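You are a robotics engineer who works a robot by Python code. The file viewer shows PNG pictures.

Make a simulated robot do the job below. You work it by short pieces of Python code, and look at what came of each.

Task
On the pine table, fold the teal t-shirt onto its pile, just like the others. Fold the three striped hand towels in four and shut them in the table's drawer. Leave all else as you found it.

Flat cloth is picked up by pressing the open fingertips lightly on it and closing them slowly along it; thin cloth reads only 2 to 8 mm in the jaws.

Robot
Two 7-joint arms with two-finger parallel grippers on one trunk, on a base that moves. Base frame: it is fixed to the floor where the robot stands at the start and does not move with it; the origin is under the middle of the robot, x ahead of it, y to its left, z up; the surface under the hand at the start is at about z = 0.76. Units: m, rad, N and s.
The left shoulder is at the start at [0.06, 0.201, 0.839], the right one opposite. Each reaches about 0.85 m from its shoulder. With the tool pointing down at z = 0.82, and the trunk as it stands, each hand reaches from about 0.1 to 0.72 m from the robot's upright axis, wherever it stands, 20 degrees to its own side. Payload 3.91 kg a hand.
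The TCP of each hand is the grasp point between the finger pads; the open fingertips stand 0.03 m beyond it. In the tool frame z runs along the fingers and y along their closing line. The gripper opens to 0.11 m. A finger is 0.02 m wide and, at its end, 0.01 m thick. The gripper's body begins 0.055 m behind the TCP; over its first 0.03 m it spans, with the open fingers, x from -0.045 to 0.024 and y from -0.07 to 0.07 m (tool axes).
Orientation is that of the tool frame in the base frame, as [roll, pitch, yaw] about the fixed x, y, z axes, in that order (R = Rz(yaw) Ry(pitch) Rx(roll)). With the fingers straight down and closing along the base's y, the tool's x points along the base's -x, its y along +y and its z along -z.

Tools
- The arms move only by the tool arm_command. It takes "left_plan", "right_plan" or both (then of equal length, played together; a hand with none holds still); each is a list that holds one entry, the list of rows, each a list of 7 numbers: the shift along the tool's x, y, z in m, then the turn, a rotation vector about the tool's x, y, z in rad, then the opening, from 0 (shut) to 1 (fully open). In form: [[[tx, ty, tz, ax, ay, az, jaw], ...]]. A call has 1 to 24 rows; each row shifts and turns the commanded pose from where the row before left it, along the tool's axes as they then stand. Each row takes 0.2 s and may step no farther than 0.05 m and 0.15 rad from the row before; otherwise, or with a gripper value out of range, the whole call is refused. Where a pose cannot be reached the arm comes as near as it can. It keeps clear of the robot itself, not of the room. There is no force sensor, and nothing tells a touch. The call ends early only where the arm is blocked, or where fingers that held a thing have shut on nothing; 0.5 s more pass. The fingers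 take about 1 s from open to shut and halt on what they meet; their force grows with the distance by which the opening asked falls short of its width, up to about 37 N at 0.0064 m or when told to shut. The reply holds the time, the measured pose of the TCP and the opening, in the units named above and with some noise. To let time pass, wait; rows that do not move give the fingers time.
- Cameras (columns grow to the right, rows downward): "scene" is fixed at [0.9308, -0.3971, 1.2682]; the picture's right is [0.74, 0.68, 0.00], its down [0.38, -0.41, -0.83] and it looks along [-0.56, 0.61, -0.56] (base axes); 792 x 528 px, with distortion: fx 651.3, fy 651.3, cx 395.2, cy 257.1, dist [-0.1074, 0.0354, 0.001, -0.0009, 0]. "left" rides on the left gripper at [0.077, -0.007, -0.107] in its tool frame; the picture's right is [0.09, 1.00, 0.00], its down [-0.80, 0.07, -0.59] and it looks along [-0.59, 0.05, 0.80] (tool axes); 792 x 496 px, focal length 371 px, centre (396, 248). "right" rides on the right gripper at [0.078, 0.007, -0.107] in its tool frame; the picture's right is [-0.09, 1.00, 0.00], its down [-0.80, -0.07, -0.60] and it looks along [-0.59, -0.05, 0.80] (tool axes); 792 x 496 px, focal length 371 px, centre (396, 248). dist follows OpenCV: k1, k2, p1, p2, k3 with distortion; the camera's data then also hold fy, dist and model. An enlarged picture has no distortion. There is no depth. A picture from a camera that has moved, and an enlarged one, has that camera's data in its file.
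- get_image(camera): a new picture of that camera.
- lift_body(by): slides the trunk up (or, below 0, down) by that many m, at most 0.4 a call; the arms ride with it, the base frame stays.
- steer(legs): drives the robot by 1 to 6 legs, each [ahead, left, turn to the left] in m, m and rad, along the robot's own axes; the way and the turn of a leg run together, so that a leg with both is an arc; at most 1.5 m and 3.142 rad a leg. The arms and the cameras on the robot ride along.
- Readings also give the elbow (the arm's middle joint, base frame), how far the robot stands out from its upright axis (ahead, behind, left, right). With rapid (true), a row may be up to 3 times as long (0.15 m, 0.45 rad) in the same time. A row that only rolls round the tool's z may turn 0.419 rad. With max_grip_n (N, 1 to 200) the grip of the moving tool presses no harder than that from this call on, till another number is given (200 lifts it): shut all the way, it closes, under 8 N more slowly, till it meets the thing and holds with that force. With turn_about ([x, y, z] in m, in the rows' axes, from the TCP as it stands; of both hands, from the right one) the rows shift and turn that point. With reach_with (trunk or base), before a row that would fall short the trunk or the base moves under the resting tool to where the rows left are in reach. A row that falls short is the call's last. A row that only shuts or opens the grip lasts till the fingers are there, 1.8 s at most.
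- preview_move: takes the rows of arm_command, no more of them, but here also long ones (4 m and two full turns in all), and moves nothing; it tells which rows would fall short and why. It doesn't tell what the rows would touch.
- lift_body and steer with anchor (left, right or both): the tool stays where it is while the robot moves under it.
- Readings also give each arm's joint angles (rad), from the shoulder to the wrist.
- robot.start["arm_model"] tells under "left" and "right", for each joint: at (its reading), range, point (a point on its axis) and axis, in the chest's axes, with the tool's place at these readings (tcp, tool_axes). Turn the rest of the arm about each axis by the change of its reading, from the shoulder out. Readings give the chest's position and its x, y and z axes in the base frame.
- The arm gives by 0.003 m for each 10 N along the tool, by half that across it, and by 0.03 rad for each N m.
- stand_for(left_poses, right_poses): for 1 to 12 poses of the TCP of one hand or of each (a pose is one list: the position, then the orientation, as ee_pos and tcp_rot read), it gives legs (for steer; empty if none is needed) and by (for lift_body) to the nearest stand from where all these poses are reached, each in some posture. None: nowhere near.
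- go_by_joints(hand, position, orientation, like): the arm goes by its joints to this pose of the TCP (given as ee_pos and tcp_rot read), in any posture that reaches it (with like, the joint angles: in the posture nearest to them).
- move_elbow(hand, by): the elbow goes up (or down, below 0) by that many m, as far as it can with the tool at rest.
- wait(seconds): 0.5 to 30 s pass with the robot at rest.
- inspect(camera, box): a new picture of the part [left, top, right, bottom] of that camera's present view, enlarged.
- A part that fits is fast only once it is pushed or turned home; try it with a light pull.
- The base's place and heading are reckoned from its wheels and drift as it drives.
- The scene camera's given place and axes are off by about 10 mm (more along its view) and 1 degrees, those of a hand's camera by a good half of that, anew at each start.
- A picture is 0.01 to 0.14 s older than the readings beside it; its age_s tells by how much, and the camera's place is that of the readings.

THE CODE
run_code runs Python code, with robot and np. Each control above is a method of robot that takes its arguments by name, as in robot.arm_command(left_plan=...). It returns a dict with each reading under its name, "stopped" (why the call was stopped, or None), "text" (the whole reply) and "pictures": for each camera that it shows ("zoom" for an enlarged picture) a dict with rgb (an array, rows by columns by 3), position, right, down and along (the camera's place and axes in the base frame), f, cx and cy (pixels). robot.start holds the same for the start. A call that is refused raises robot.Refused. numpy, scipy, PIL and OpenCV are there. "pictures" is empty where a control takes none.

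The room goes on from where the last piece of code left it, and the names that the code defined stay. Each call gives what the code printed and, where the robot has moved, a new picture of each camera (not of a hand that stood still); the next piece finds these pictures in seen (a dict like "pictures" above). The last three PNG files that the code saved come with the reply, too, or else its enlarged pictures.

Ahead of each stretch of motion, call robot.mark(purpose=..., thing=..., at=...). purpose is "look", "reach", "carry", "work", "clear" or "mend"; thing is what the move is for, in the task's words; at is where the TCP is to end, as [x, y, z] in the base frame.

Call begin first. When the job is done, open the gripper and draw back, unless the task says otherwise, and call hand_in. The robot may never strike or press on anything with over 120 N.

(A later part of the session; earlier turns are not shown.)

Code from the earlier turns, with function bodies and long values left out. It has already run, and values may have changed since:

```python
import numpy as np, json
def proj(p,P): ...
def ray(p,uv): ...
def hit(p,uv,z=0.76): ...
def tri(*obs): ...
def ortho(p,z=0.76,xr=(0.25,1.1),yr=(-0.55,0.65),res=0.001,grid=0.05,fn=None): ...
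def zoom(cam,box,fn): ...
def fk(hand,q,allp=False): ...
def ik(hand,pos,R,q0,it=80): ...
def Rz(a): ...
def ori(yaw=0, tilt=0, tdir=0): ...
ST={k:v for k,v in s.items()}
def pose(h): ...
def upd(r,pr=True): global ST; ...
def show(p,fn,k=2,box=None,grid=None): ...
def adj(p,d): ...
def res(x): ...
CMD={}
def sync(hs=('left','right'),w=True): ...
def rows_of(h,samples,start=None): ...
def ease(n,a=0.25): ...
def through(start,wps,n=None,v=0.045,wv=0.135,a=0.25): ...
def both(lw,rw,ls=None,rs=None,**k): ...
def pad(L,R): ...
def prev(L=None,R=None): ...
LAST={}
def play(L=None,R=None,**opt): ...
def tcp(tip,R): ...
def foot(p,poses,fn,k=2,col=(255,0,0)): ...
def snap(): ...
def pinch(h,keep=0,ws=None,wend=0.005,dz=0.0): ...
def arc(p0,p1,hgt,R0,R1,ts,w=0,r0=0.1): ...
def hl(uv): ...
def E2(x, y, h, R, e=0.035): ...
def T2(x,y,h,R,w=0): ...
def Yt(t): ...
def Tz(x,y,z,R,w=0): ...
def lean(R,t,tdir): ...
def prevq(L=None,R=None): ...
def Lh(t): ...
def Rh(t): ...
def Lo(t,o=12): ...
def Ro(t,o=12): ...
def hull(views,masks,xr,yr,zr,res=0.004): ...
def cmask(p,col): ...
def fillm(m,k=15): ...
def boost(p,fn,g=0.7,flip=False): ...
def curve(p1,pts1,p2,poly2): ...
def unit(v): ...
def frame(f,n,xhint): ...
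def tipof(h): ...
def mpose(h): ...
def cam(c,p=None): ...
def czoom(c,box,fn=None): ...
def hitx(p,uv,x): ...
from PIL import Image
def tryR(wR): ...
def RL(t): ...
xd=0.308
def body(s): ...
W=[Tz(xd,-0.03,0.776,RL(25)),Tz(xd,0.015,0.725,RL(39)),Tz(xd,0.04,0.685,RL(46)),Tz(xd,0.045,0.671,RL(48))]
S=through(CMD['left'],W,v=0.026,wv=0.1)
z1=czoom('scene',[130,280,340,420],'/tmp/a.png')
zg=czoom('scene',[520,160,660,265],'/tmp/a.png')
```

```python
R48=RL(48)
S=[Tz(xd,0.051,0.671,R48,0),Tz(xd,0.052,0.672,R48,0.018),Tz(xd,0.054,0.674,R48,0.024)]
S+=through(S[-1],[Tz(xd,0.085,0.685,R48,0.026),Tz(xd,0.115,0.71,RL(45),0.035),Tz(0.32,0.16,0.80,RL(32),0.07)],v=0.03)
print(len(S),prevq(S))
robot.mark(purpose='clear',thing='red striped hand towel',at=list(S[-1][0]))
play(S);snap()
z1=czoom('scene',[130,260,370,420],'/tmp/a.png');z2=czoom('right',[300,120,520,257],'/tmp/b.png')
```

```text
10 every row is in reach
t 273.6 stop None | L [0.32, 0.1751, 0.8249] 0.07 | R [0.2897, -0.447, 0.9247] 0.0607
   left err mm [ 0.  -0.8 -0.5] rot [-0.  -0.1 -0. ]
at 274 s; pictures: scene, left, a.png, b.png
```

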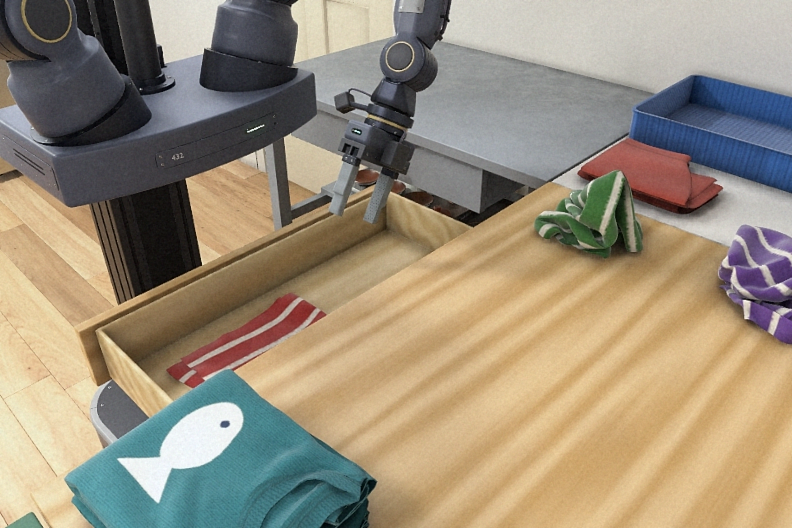

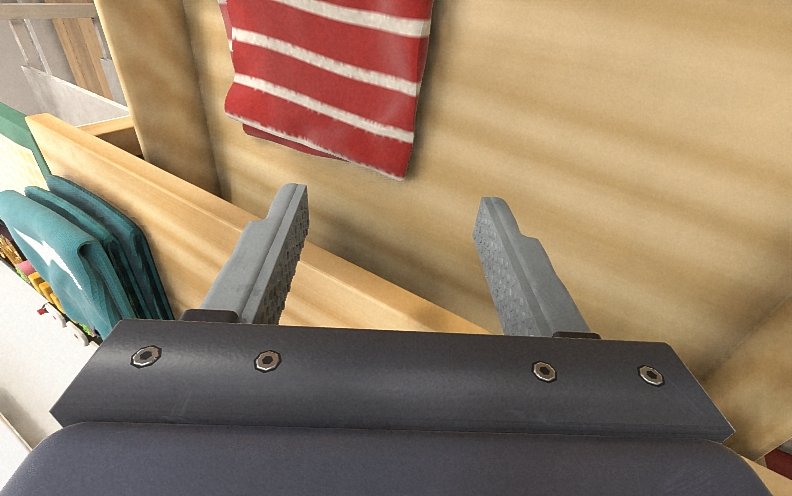

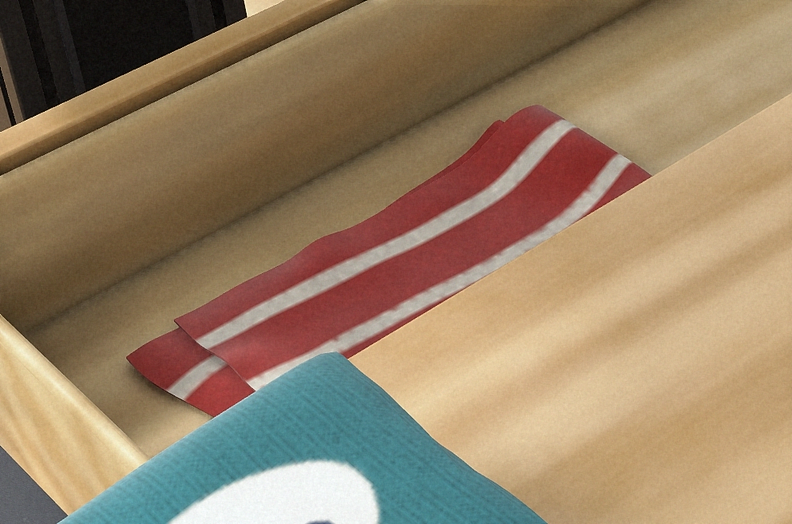

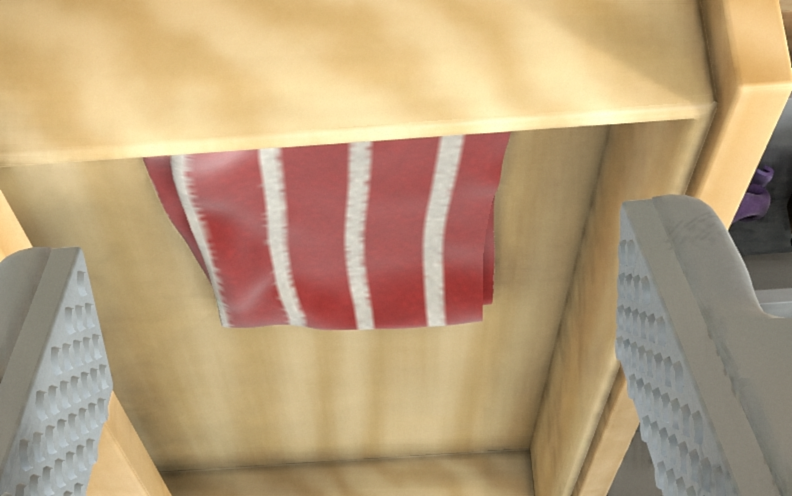

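```python
S=through(CMD['left'],[Tz(0.40,0.28,0.90,ori(0,14,-60),0.08),Tz(0.535,0.425,0.955,ori(0,10,0),0.08)])
print(len(S),prevq(S))
robot.mark(purpose='reach',thing='green striped hand towel',at=list(S[-1][0]))
play(S);snap();G1=LAST['left']
g1=czoom('left',[230,40,590,330],'/tmp/a.png')
```

```text
10 every row is in reach
t 276.1 stop None | L [0.5296, 0.4251, 0.9836] 0.0799 | R [0.2897, -0.4468, 0.9248] 0.0607
   left err mm [-0.2  0.1 -0.9] rot [ 0.1 -0.   0. ]
at 276 s; pictures: scene, left, a.png
```

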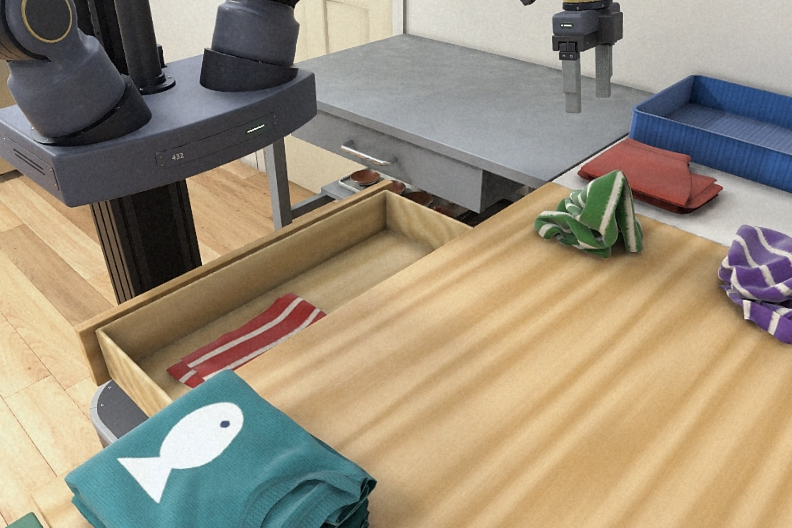

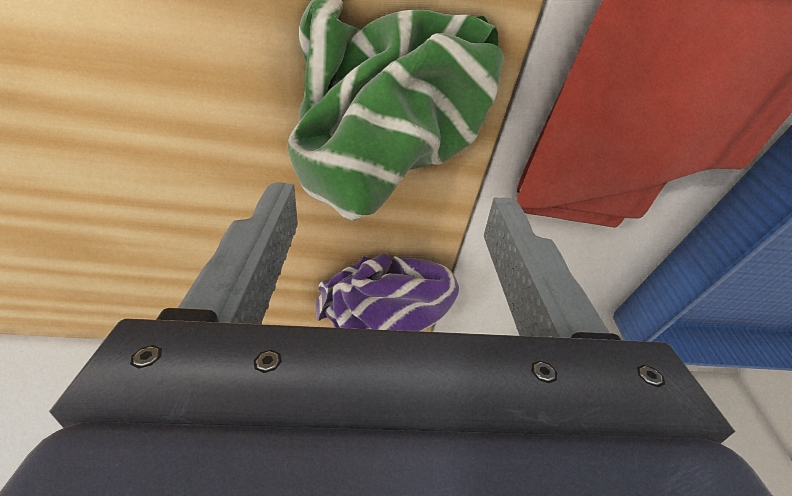

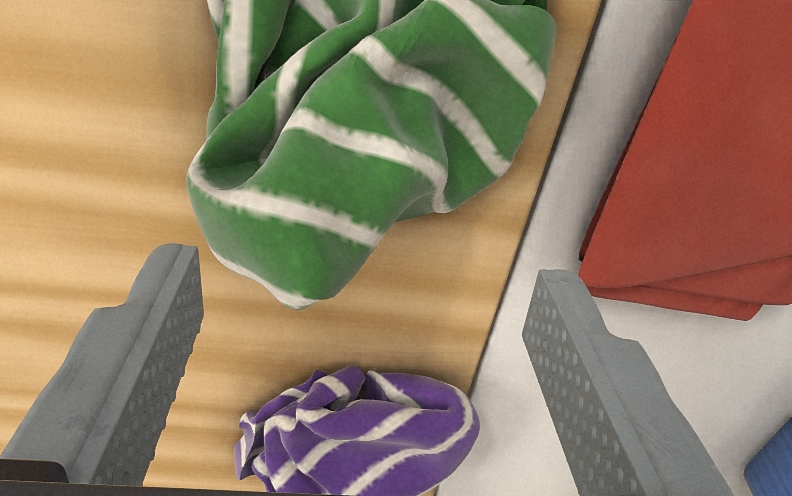

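```python
g1=czoom('left',[230,0,582,220],'/tmp/a.png');g2=czoom('left',[280,0,400,120],'/tmp/b.png');g3=czoom('left',[420,0,530,80],'/tmp/c.png')
print(tri((G1,(354,218)),(zg,(541,53))))
```

```text
(array([0.5993, 0.4029, 0.885 ]), [0.002, 0.002])
at 276 s; pictures: a.png, b.png, c.png
```

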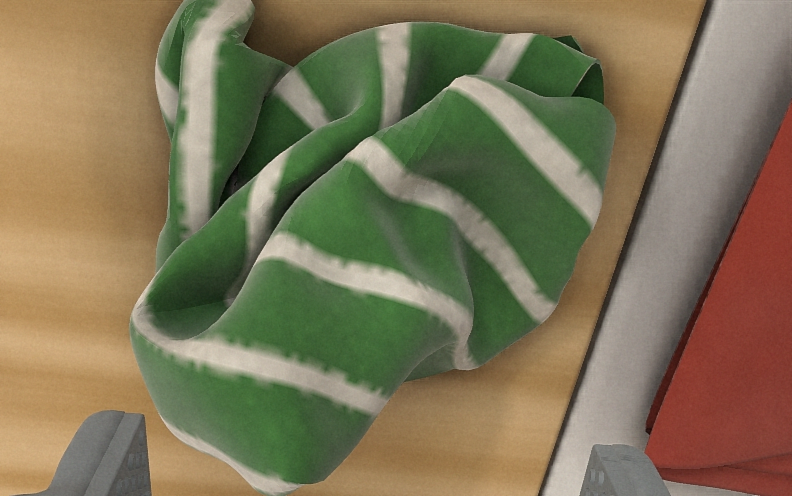

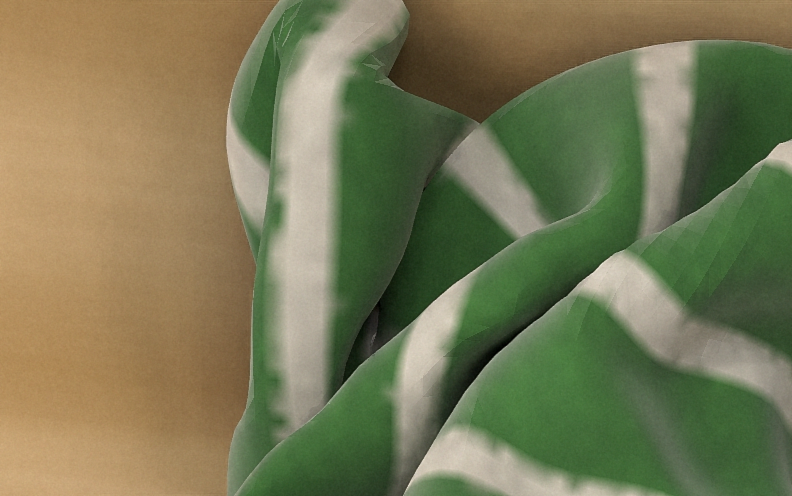

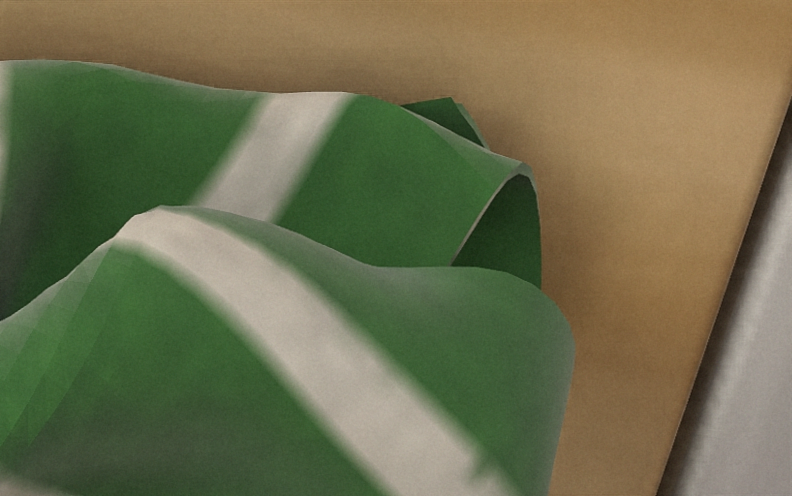

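```python
Rg=ori(-42,12,10)
SL=through(CMD['left'],[Tz(0.578,0.412,0.915,Rg,0.08),Tz(0.592,0.412,0.842,Rg,0.08)],v=0.035)
print(len(SL),prevq(SL))
robot.mark(purpose='reach',thing='green striped hand towel',at=list(SL[-1][0]))
p,R,w=SL[-1]
play(SL+[(p,R,0)]);snap()
g2=czoom('scene',[500,100,700,270],'/tmp/a.png')
```

```text
9 every row is in reach
t 283.3 stop None | L [0.5861, 0.4101, 0.8708] 0.0044 | R [0.2897, -0.4468, 0.9247] 0.0607
   left err mm [ 0.2 -0.8 -0.5] rot [0.  0.1 0.1]
at 283 s; pictures: scene, left, a.png
```

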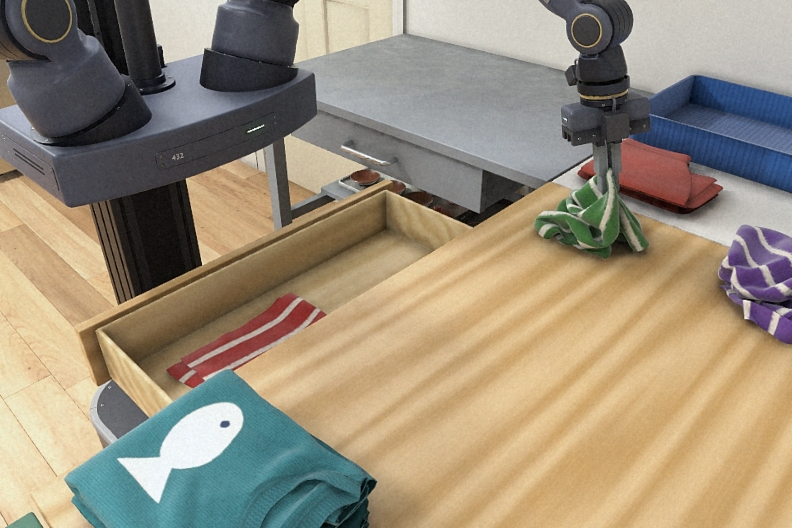

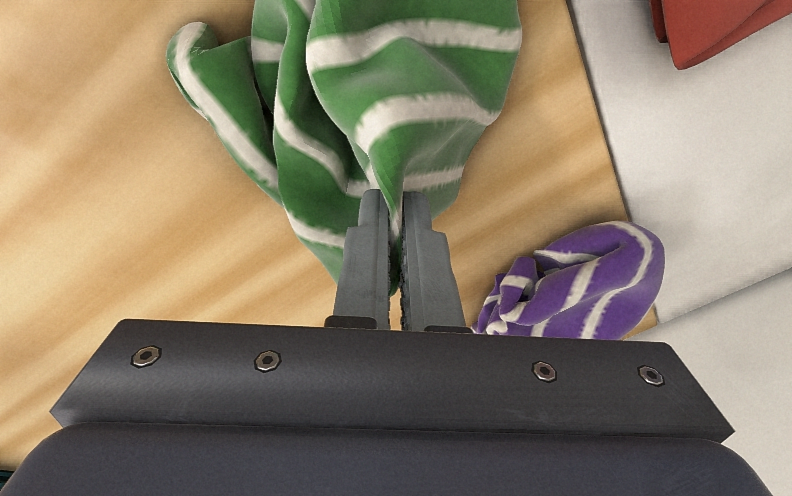

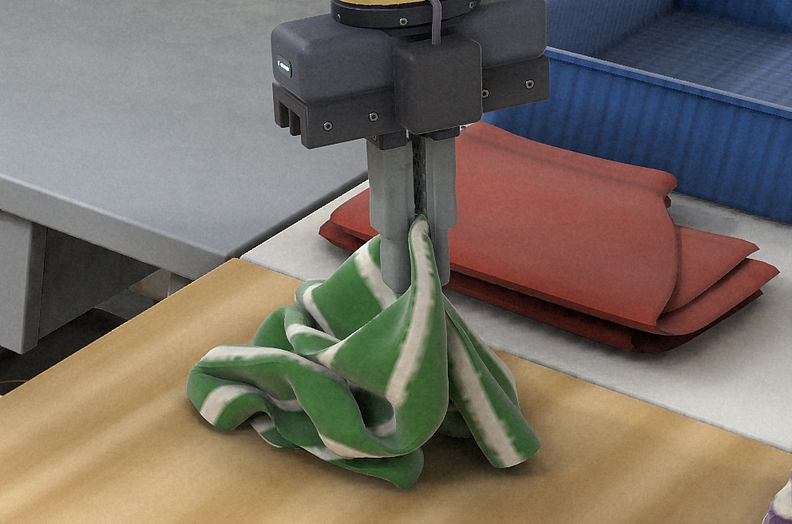

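```python
Rh=ori(-42,0,0)
SL=through(CMD['left'],[Tz(0.565,0.38,0.98,ori(-42,10,0)),Tz(0.50,0.27,1.14,ori(-42,6,0)),Tz(0.41,0.11,1.23,Rh)],v=0.04)
SR=through(CMD['right'],[Tz(0.39,-0.20,0.97,ori(90,70,90),0.06)],n=len(SL))
print(len(SL),prevq(SL,SR))
robot.mark(purpose='carry',thing='green striped hand towel',at=list(SL[-1][0]))
play(SL,SR);snap()
```

```text
16 every row is in reach
t 287.0 stop None | L [0.4089, 0.1094, 1.2596] 0.0044 | R [0.3903, -0.2281, 0.9812] 0.0607
   left err mm [-1.1 -0.6 -0.4] rot [-0.1 -0.4  0.2]
   right err mm [0.3 0.1 0.9] rot [ 0.1 -0.  -0. ]
at 288 s; pictures: scene, right, left
```

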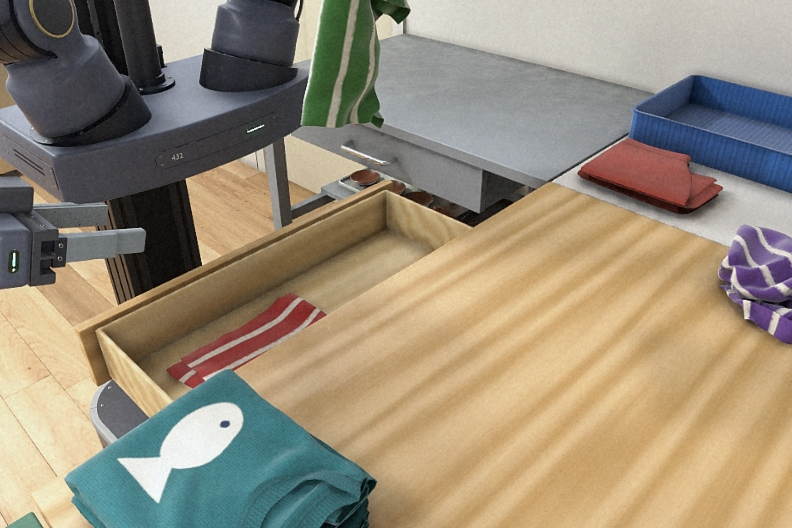

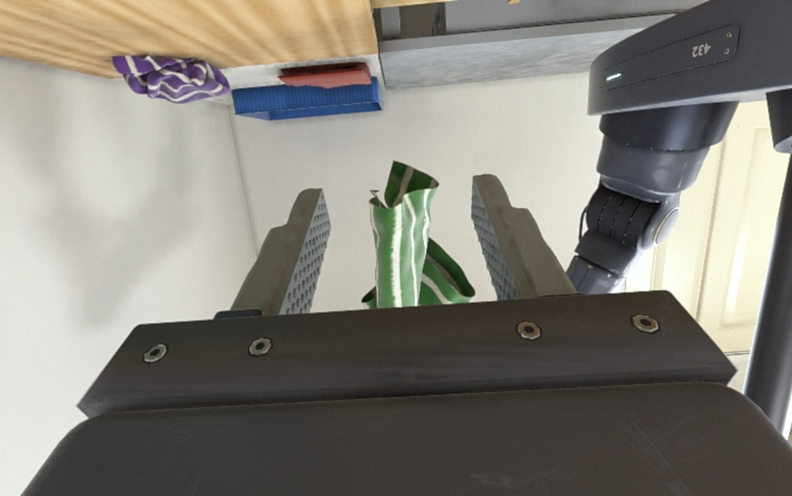

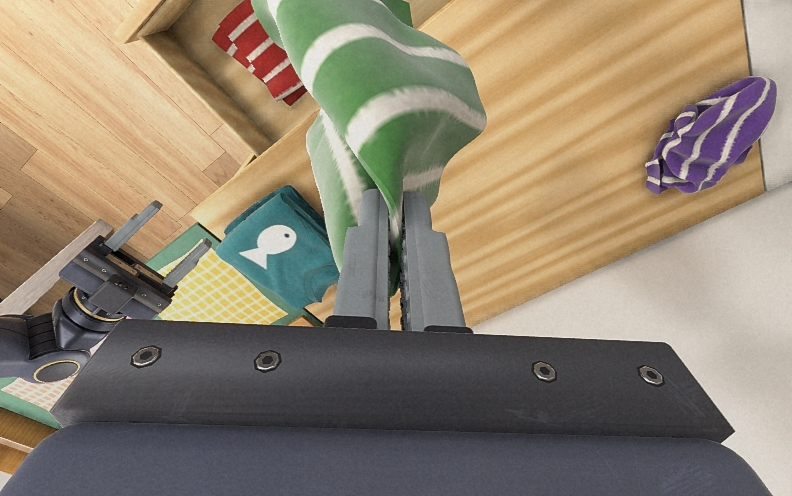

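```python
a=czoom('scene',[260,0,470,140],'/tmp/a.png');b=czoom('right',[310,140,500,310],'/tmp/b.png');b2=czoom('right',[345,150,455,225],'/tmp/c.png')
```

```text
at 289 s; pictures: a.png, b.png, c.png
```

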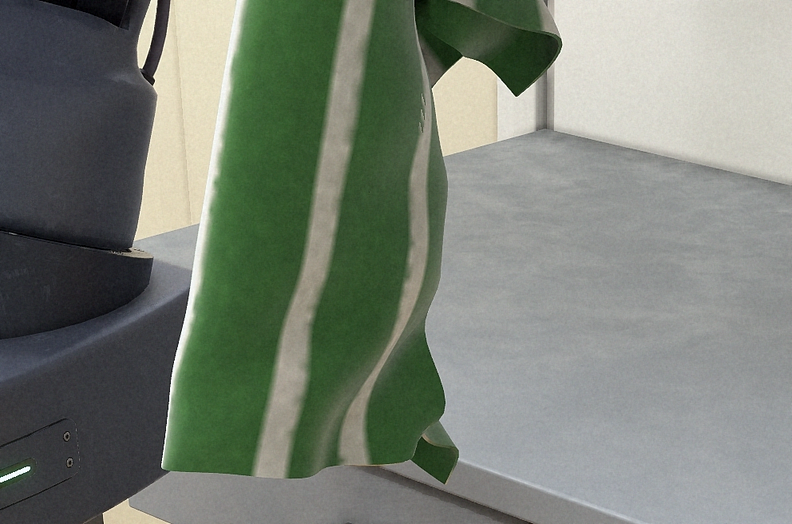

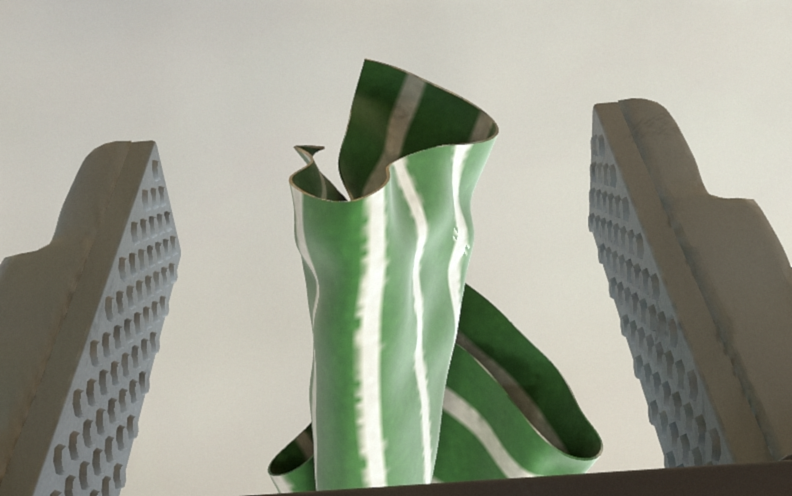

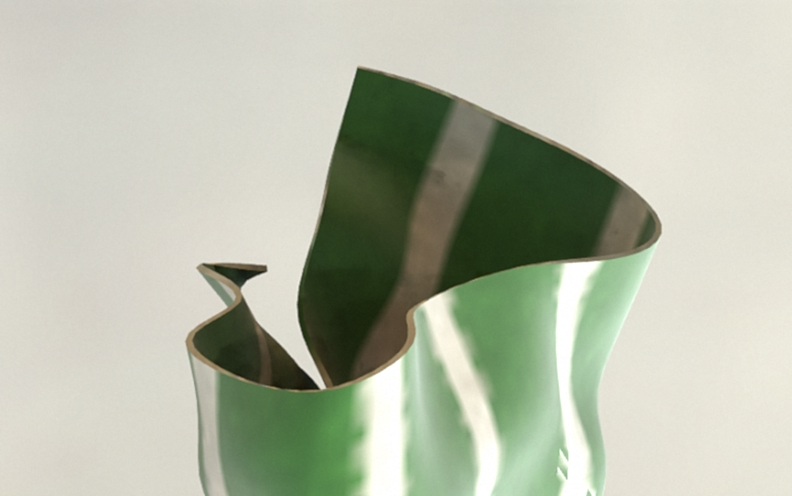

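```python
a2=czoom('scene',[345,80,405,135],'/tmp/a.png');print(a2['rgb'].shape)
print('A',tri((a,(445,484)),(b2,(359,68))))
print('B?',tri((a,(443,412)),(b2,(266,268))),tri((a,(443,412)),(b2,(198,266))))
print({k:v for k,v in ST.items() if 'allow' in k},ST['left_joint angles'],ST['right_joint angles'])
```

```text
(524, 792, 3)
A (array([0.4042, 0.1278, 0.9704]), [0.0005, 0.0005])
B? (array([0.4238, 0.1084, 1.005 ]), [0.0009, 0.0009]) (array([0.4339, 0.1004, 1.006 ]), [0.0047, 0.0047])
{"left joints allow a turn about the tool's z of": [3.142, -3.84], "right joints allow a turn about the tool's z of": [5.585, -1.745]} [-0.613, 0.569, 0.038, 1.005, -0.307, 1.766, -0.113] [1.091, 0.881, 0.703, 1.428, 0.232, 1.429, -2.129]
at 289 s; pictures: a.png
```

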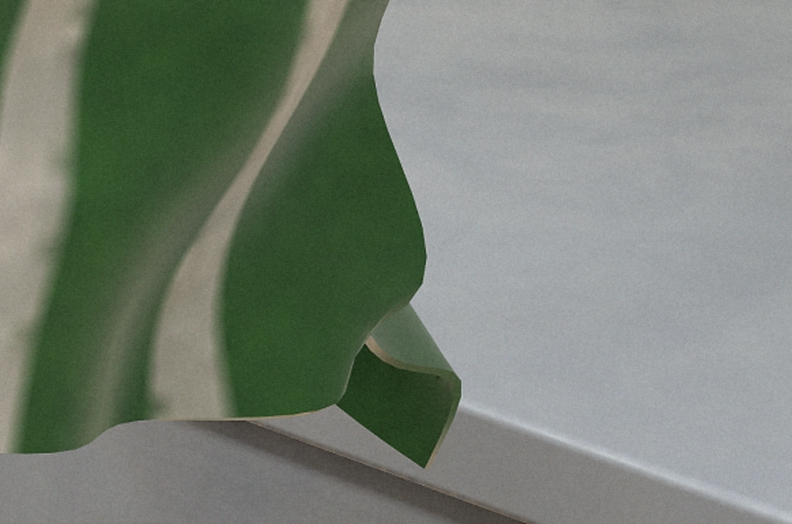

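```python
longb=[(359,68),(345,120),(328,185),(312,250),(300,300),(305,335),(328,385)]
shortb=[(359,68),(410,82),(478,107),(560,150),(620,185),(660,230)]
Lg=curve(a2,[(445,430),(458,390),(440,376),(400,365),(368,342)],b2,longb)
Sg=curve(a2,[(380,435),(338,404)],b2,shortb)
# use cloth lengths: stripe centres 0.03 and 0.07 from the corner
A=np.array([0.4042,0.1278,0.9704])
for uv,L in(((478,107),0.031),((640,205),0.068)):
    o,d=ray(b2,uv);t0=np.dot(A-o,d);h=np.linalg.norm(o+t0*d-A);dt=np.sqrt(max(L*L-h*h,0));print(np.round(o+(t0-dt)*d,4),np.round(o+(t0+dt)*d,4),h)
```

```text
(445, 430) (array([0.407 , 0.1286, 0.9765]), [0.0, 0.0]) [349. 104.]
(458, 390) (array([0.4089, 0.1292, 0.9821]), [0.0001, 0.0001]) [341. 133.]
(440, 376) (array([0.4101, 0.1248, 0.9855]), [0.0001, 0.0001]) [336. 154.]
(400, 365) (array([0.4114, 0.1164, 0.9897]), [0.0001, 0.0001]) [329. 181.]
(368, 342) (array([0.4133, 0.109 , 0.9954]), [0.0, 0.0]) [320. 216.]
(380, 435) (array([0.3959, 0.1278, 0.9731]), [0.0001, 0.0001]) [405.  81.]
(338, 404) (array([0.3892, 0.1268, 0.9759]), [0.0, 0.0]) [440.  93.]
[0.3824 0.107  0.9776] [0.3821 0.1471 0.9804] 0.02359639361507768
[0.3549 0.0884 0.9958] [0.3504 0.1535 1.0031] 0.059549079736199724
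at 289 s; pictures: none, as the robot has not moved
```

```python
Rh=ori(-135,0,0)
SL=through(CMD['left'],[Tz(0.37,0.11,1.275,Rh)],wv=0.12)
Ra=ori(90,112,90)
SR=through(CMD['right'],[Tz(0.385,-0.06,0.985,ori(90,95,90),0.055),Tz(0.387,0.02,0.985,Ra,0.05)],n=len(SL))
print(len(SL),prevq(SL,SR))
for s in SR[::3]+[SR[-1]]: print(np.round(body(s).min(0),3),np.round(s[0]-0.205*s[1][:,2],3))
```

```text
16 every row is in reach
[ 0.32  -0.379  0.91 ] [ 0.39  -0.415  1.047]
[ 0.317 -0.326  0.898] [ 0.387 -0.378  1.022]
[ 0.315 -0.262  0.883] [ 0.385 -0.331  0.99 ]
[ 0.315 -0.203  0.865] [ 0.385 -0.282  0.957]
[ 0.316 -0.146  0.843] [ 0.386 -0.231  0.92 ]
[ 0.317 -0.111  0.83 ] [ 0.387 -0.198  0.897]
[ 0.317 -0.111  0.83 ] [ 0.387 -0.198  0.897]
at 289 s; pictures: scene
```

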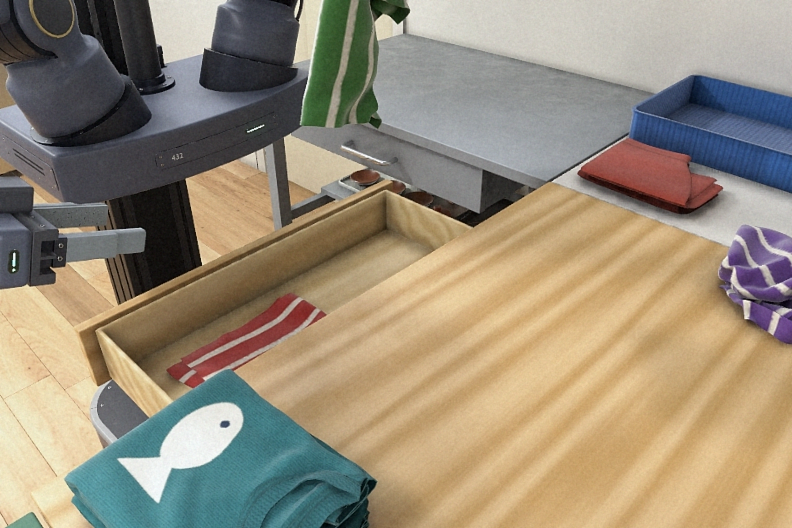

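```python
robot.mark(purpose='reach',thing='green striped hand towel',at=list(SR[-1][0]))
play(SL,SR);snap()
a=czoom('scene',[230,0,440,140],'/tmp/a.png');b=czoom('right',[270,100,530,310],'/tmp/b.png')
```

```text
t 292.2 stop None | L [0.369, 0.1096, 1.3043] 0.0043 | R [0.3871, -0.0078, 0.9742] 0.0517
   left err mm [-1.  -0.4 -0.7] rot [-0.1 -0.4  0.2]
   right err mm [0.1 0.  0.4] rot [ 0.1 -0.2 -0.1]
at 293 s; pictures: scene, right, left, a.png, b.png
```

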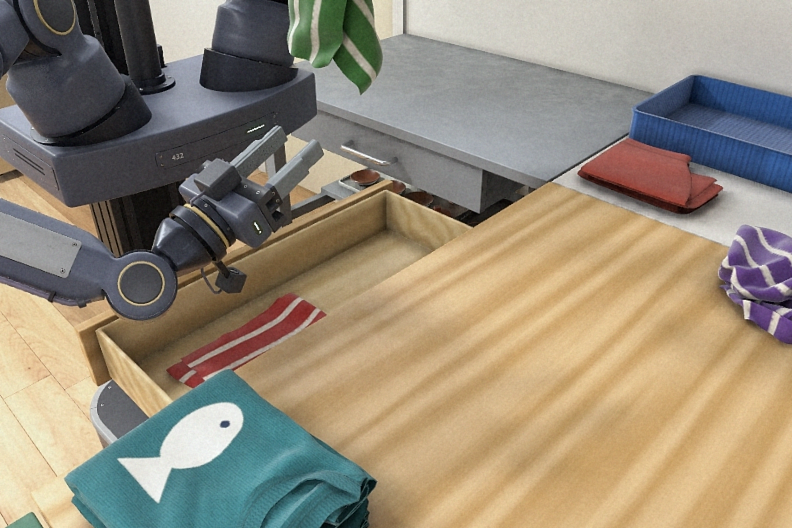

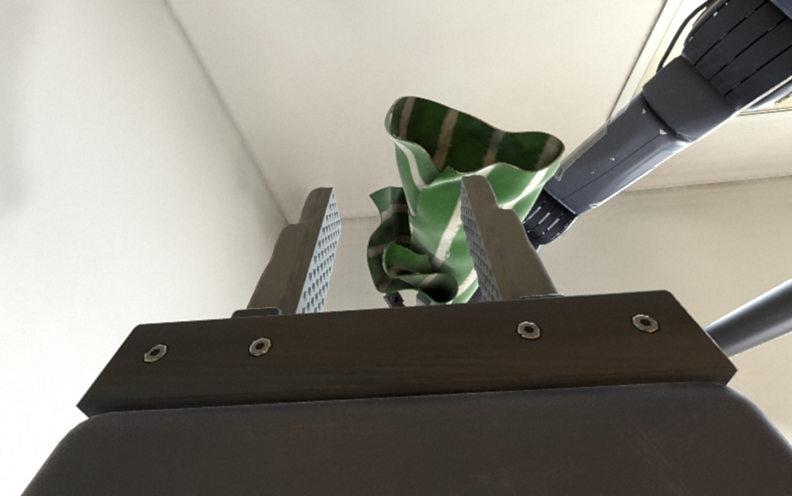

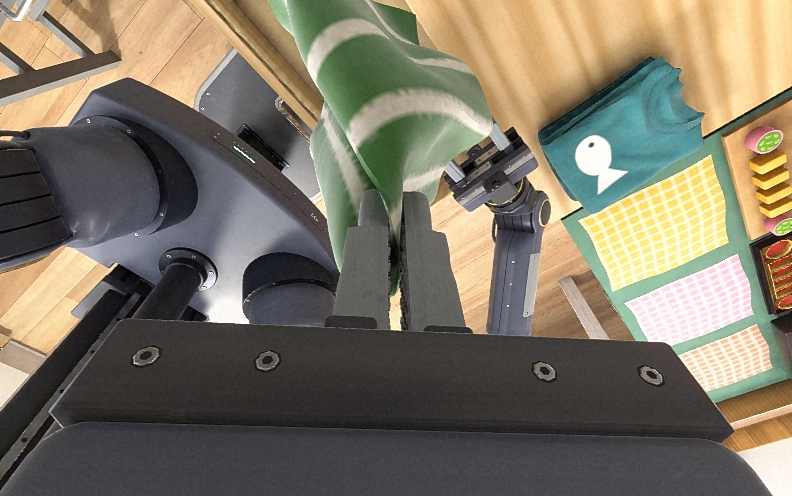

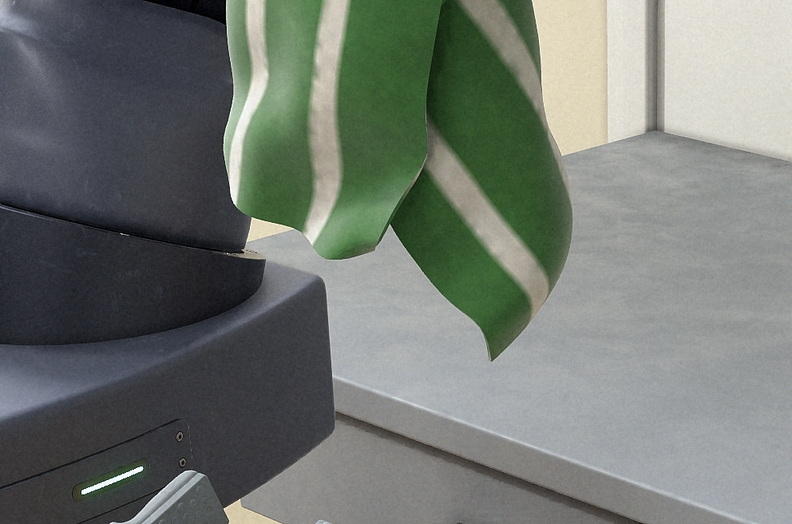

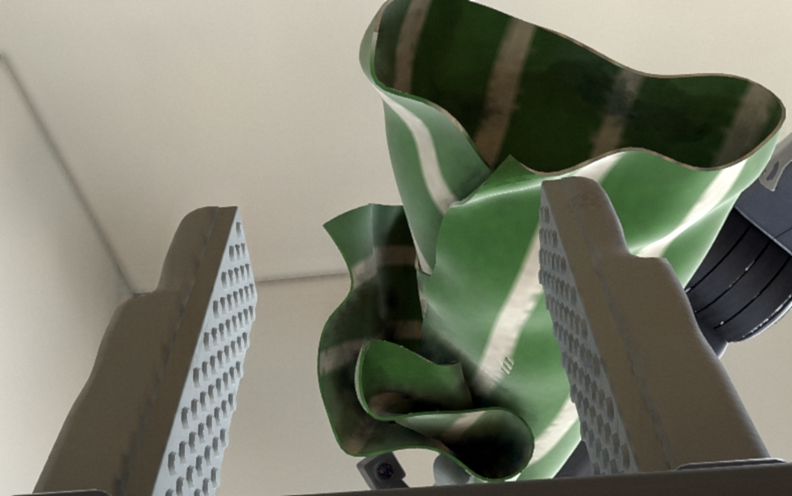

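```python
a2=czoom('scene',[305,20,405,100],'/tmp/a.png');b2=czoom('right',[360,85,490,200],'/tmp/b.png');print(a2['rgb'].shape,b2['rgb'].shape)
print(tri((a,(491,361)),(b,(380,87))))
```

```text
(524, 792, 3) (496, 792, 3)
(array([0.395 , 0.104 , 1.0197]), [0.0043, 0.0043])
at 293 s; pictures: a.png, b.png
```

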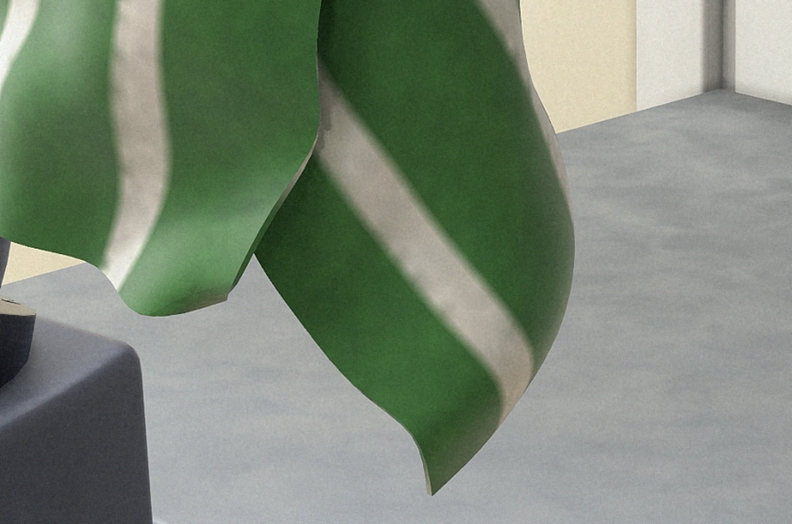

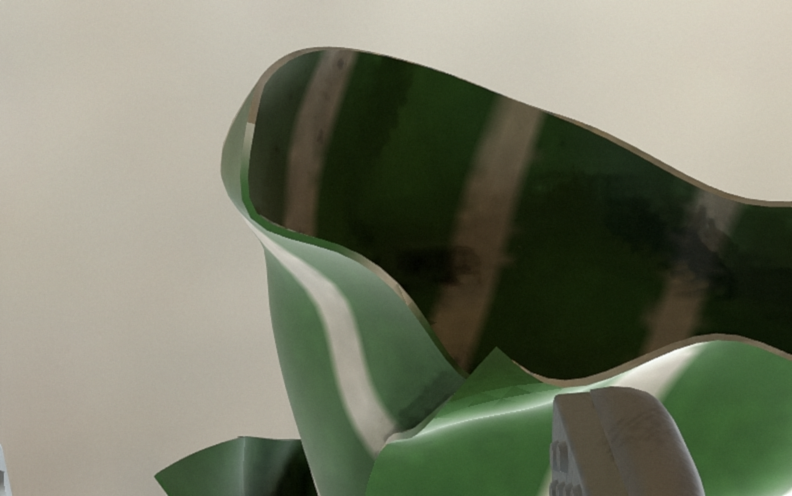

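```python
print('A',tri((a2,(432,495)),(b2,(250,124))),'B',tri((a2,(228,300)),(b2,(497,348))))
longb=[(250,124),(246,190),(255,218),(300,236),(355,257),(400,292),(440,345),(470,378)]
shortb=[(250,124),(258,88),(285,58),(335,47),(420,65),(520,102)]
Lg=curve(a2,[(421,450),(403,422),(355,385),(300,325),(256,256)],b2,longb)
Sg=curve(a2,[(470,460),(510,410),(550,340)],b2,shortb)
```

```text
A (array([0.3918, 0.1125, 1.0137]), [0.0005, 0.0005]) B (array([0.3569, 0.0965, 1.0462]), [0.0007, 0.0007])
(421, 450) (array([0.3932, 0.1084, 1.0238]), [0.0, 0.0]) [250. 203.]
(403, 422) (array([0.3894, 0.1077, 1.0283]), [0.0, 0.0]) [278. 227.]
(355, 385) (array([0.3788, 0.106 , 1.0333]), [0.0, 0.0]) [351. 256.]
(300, 325) (array([0.3691, 0.1022, 1.0431]), [0.0001, 0.0001]) [418. 316.]
(256, 256) (array([0.3612, 0.0995, 1.0547]), [0.0001, 0.0001]) [469. 377.]
(470, 460) (array([0.3921, 0.1216, 1.0184]), [0.0, 0.0]) [252. 113.]
(510, 410) (array([0.3921, 0.1323, 1.0252]), [0.0, 0.0]) [254. 104.]
(550, 340) (array([0.3936, 0.1418, 1.0364]), [0.0, 0.0]) [250. 124.]
at 293 s; pictures: none, as the robot has not moved
```

```python
Ra=ori(90,120,90);f=Ra[:,2];g=np.array([0.390,0.131,1.0375])
SR=through(CMD['right'],[Tz(*(g-0.06*f),Ra,0.046),Tz(*g,Ra,0.046)],v=0.028)
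print(len(SR),prevq(None,SR))
robot.mark(purpose='reach',thing='green striped hand towel',at=list(SR[-1][0]))
p,R,w=SR[-1]
play(None,SR+[(p,R,0)]);snap()
a2=czoom('scene',[280,10,420,130],'/tmp/a.png')
```

```text
6 every row is in reach
t 295.6 stop None | L [0.3693, 0.1103, 1.3046] 0.0043 | R [0.39, 0.1053, 1.0231] 0.0019
   right err mm [0.  0.3 0.6] rot [0.  0.1 0.2]
at 296 s; pictures: scene, right, a.png
```

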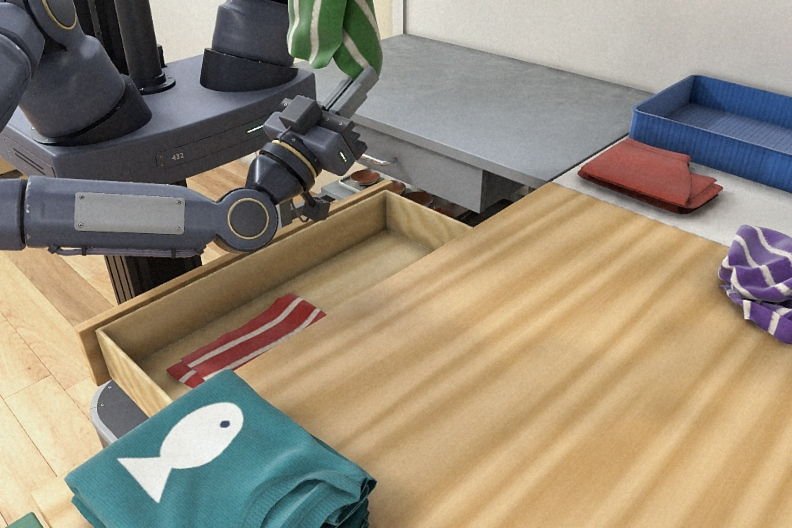

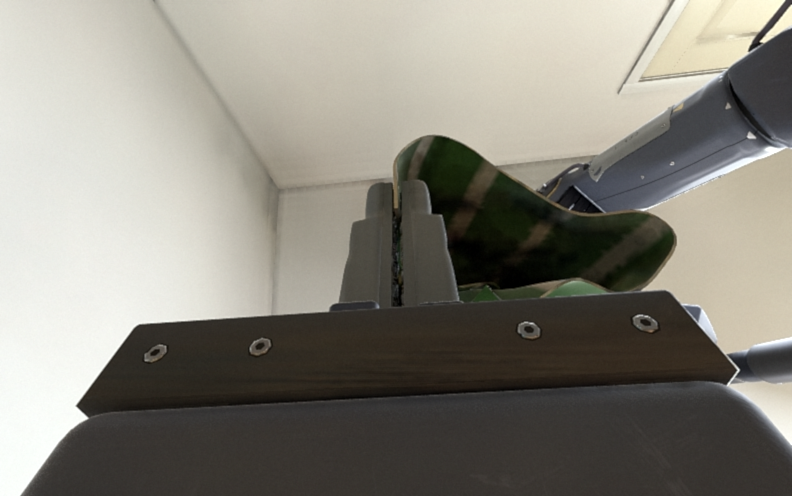

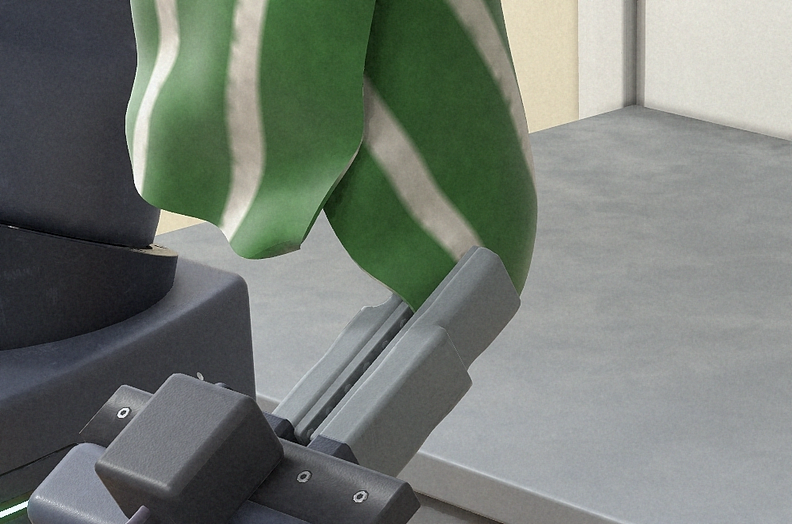

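```python
SR=through(CMD['right'],[Tz(0.395,0.06,1.10,ori(90,90,90)),Tz(0.40,0.02,1.20,ori(90,45,90)),Tz(0.40,0.02,1.28,ori(90,3,90))],wv=0.14)
n1=len(SR)-3
SL=through(CMD['left'],[Tz(0.375,0.16,1.26,ori(-122,0,-90)),Tz(0.39,0.215,1.215,ori(-100,12,-90))],n=n1)
p,R,w=SL[-1];SL[-1]=(p,R,0.02)
SL2=through((p,R,0.04),[Tz(0.395,0.27,1.15,ori(-95,30,-90),0.06),Tz(0.40,0.30,1.0,ori(-90,70,-90),0.06)],wv=0.14)
SL=SL+SL2
for i in range(0,n1,2): print(i,round(np.linalg.norm((SL[i][0]+0.03*SL[i][1][:,2])-(SR[i][0]+0.03*SR[i][1][:,2])),3),np.round(SR[i][0][2],3))
print(len(SR),len(SL),prevq(SL[:24],SR))
```

```text
0 0.231 1.03
2 0.207 1.06
4 0.189 1.102
6 0.178 1.146
8 0.179 1.19
10 0.188 1.23
12 0.199 1.266
17 23 every row is in reach
at 296 s; pictures: scene
```

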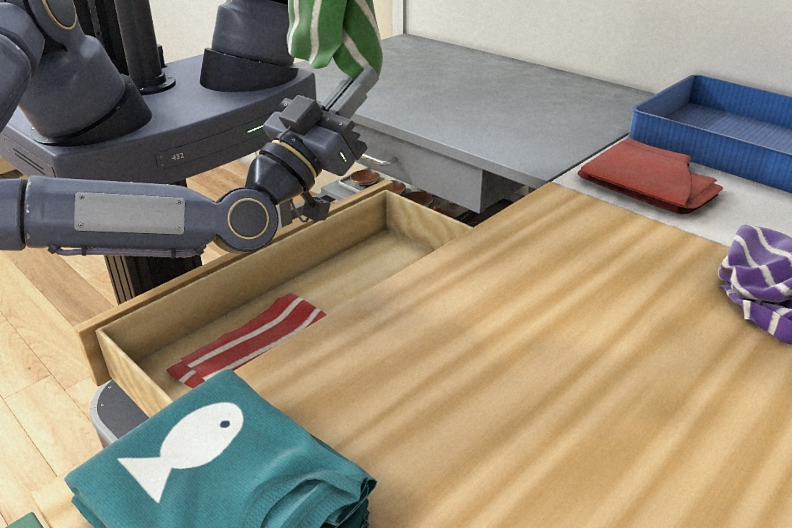

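```python
for i in (n1-2,n1-1): SL[i]=(SL[i][0],SL[i][1],0.04)
SL=SL[:n1]+[SL[n1-1]]+SL[n1:]
print(len(SL))
robot.mark(purpose='work',thing='green striped hand towel',at=list(SR[-1][0]))
play(SL,SR);robot.wait(seconds=0.5);snap()
Image.fromarray(LAST['left']['rgb']).save('/tmp/l.png')
```

```text
24
t 301.7 stop None | L [0.3998, 0.3277, 1.01] 0.0593 | R [0.4002, 0.0186, 1.3108] 0.0019
   left err mm [-0.2 -0.5 -0.3] rot [-0.  -0.1  0.1]
   right err mm [0.2 0.2 0.8] rot [-0.1  0.  -0. ]
at 303 s; pictures: scene, right, left, l.png
```

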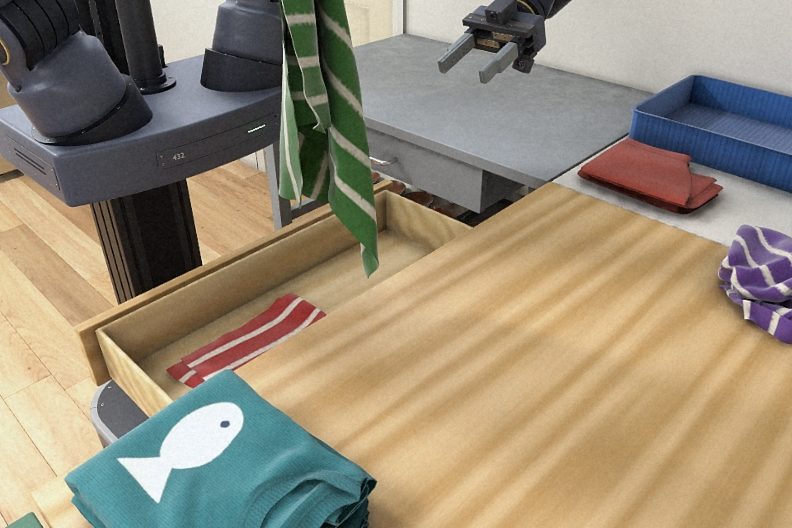

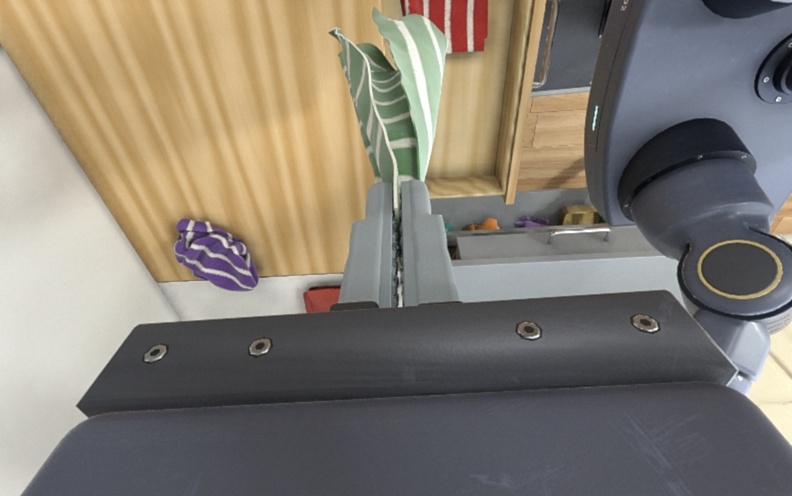

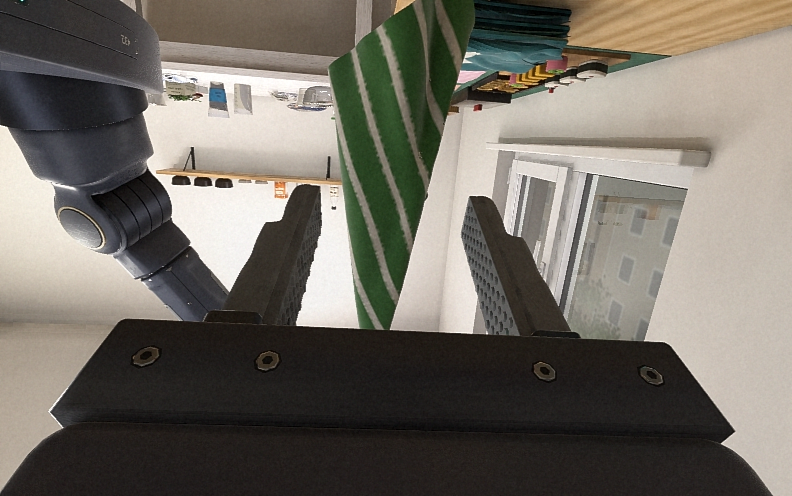

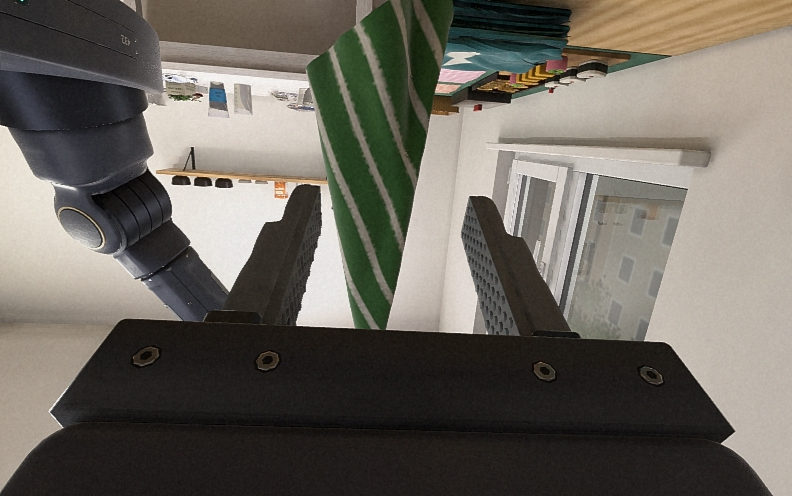

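```python
robot.wait(seconds=2.5);snap()
a=czoom('scene',[230,110,400,290],'/tmp/a.png');b=czoom('left',[270,0,500,150],'/tmp/b.png');c=czoom('right',[310,0,490,190],'/tmp/c.png')
```

```text
at 309 s; pictures: scene, a.png, b.png, c.png
```

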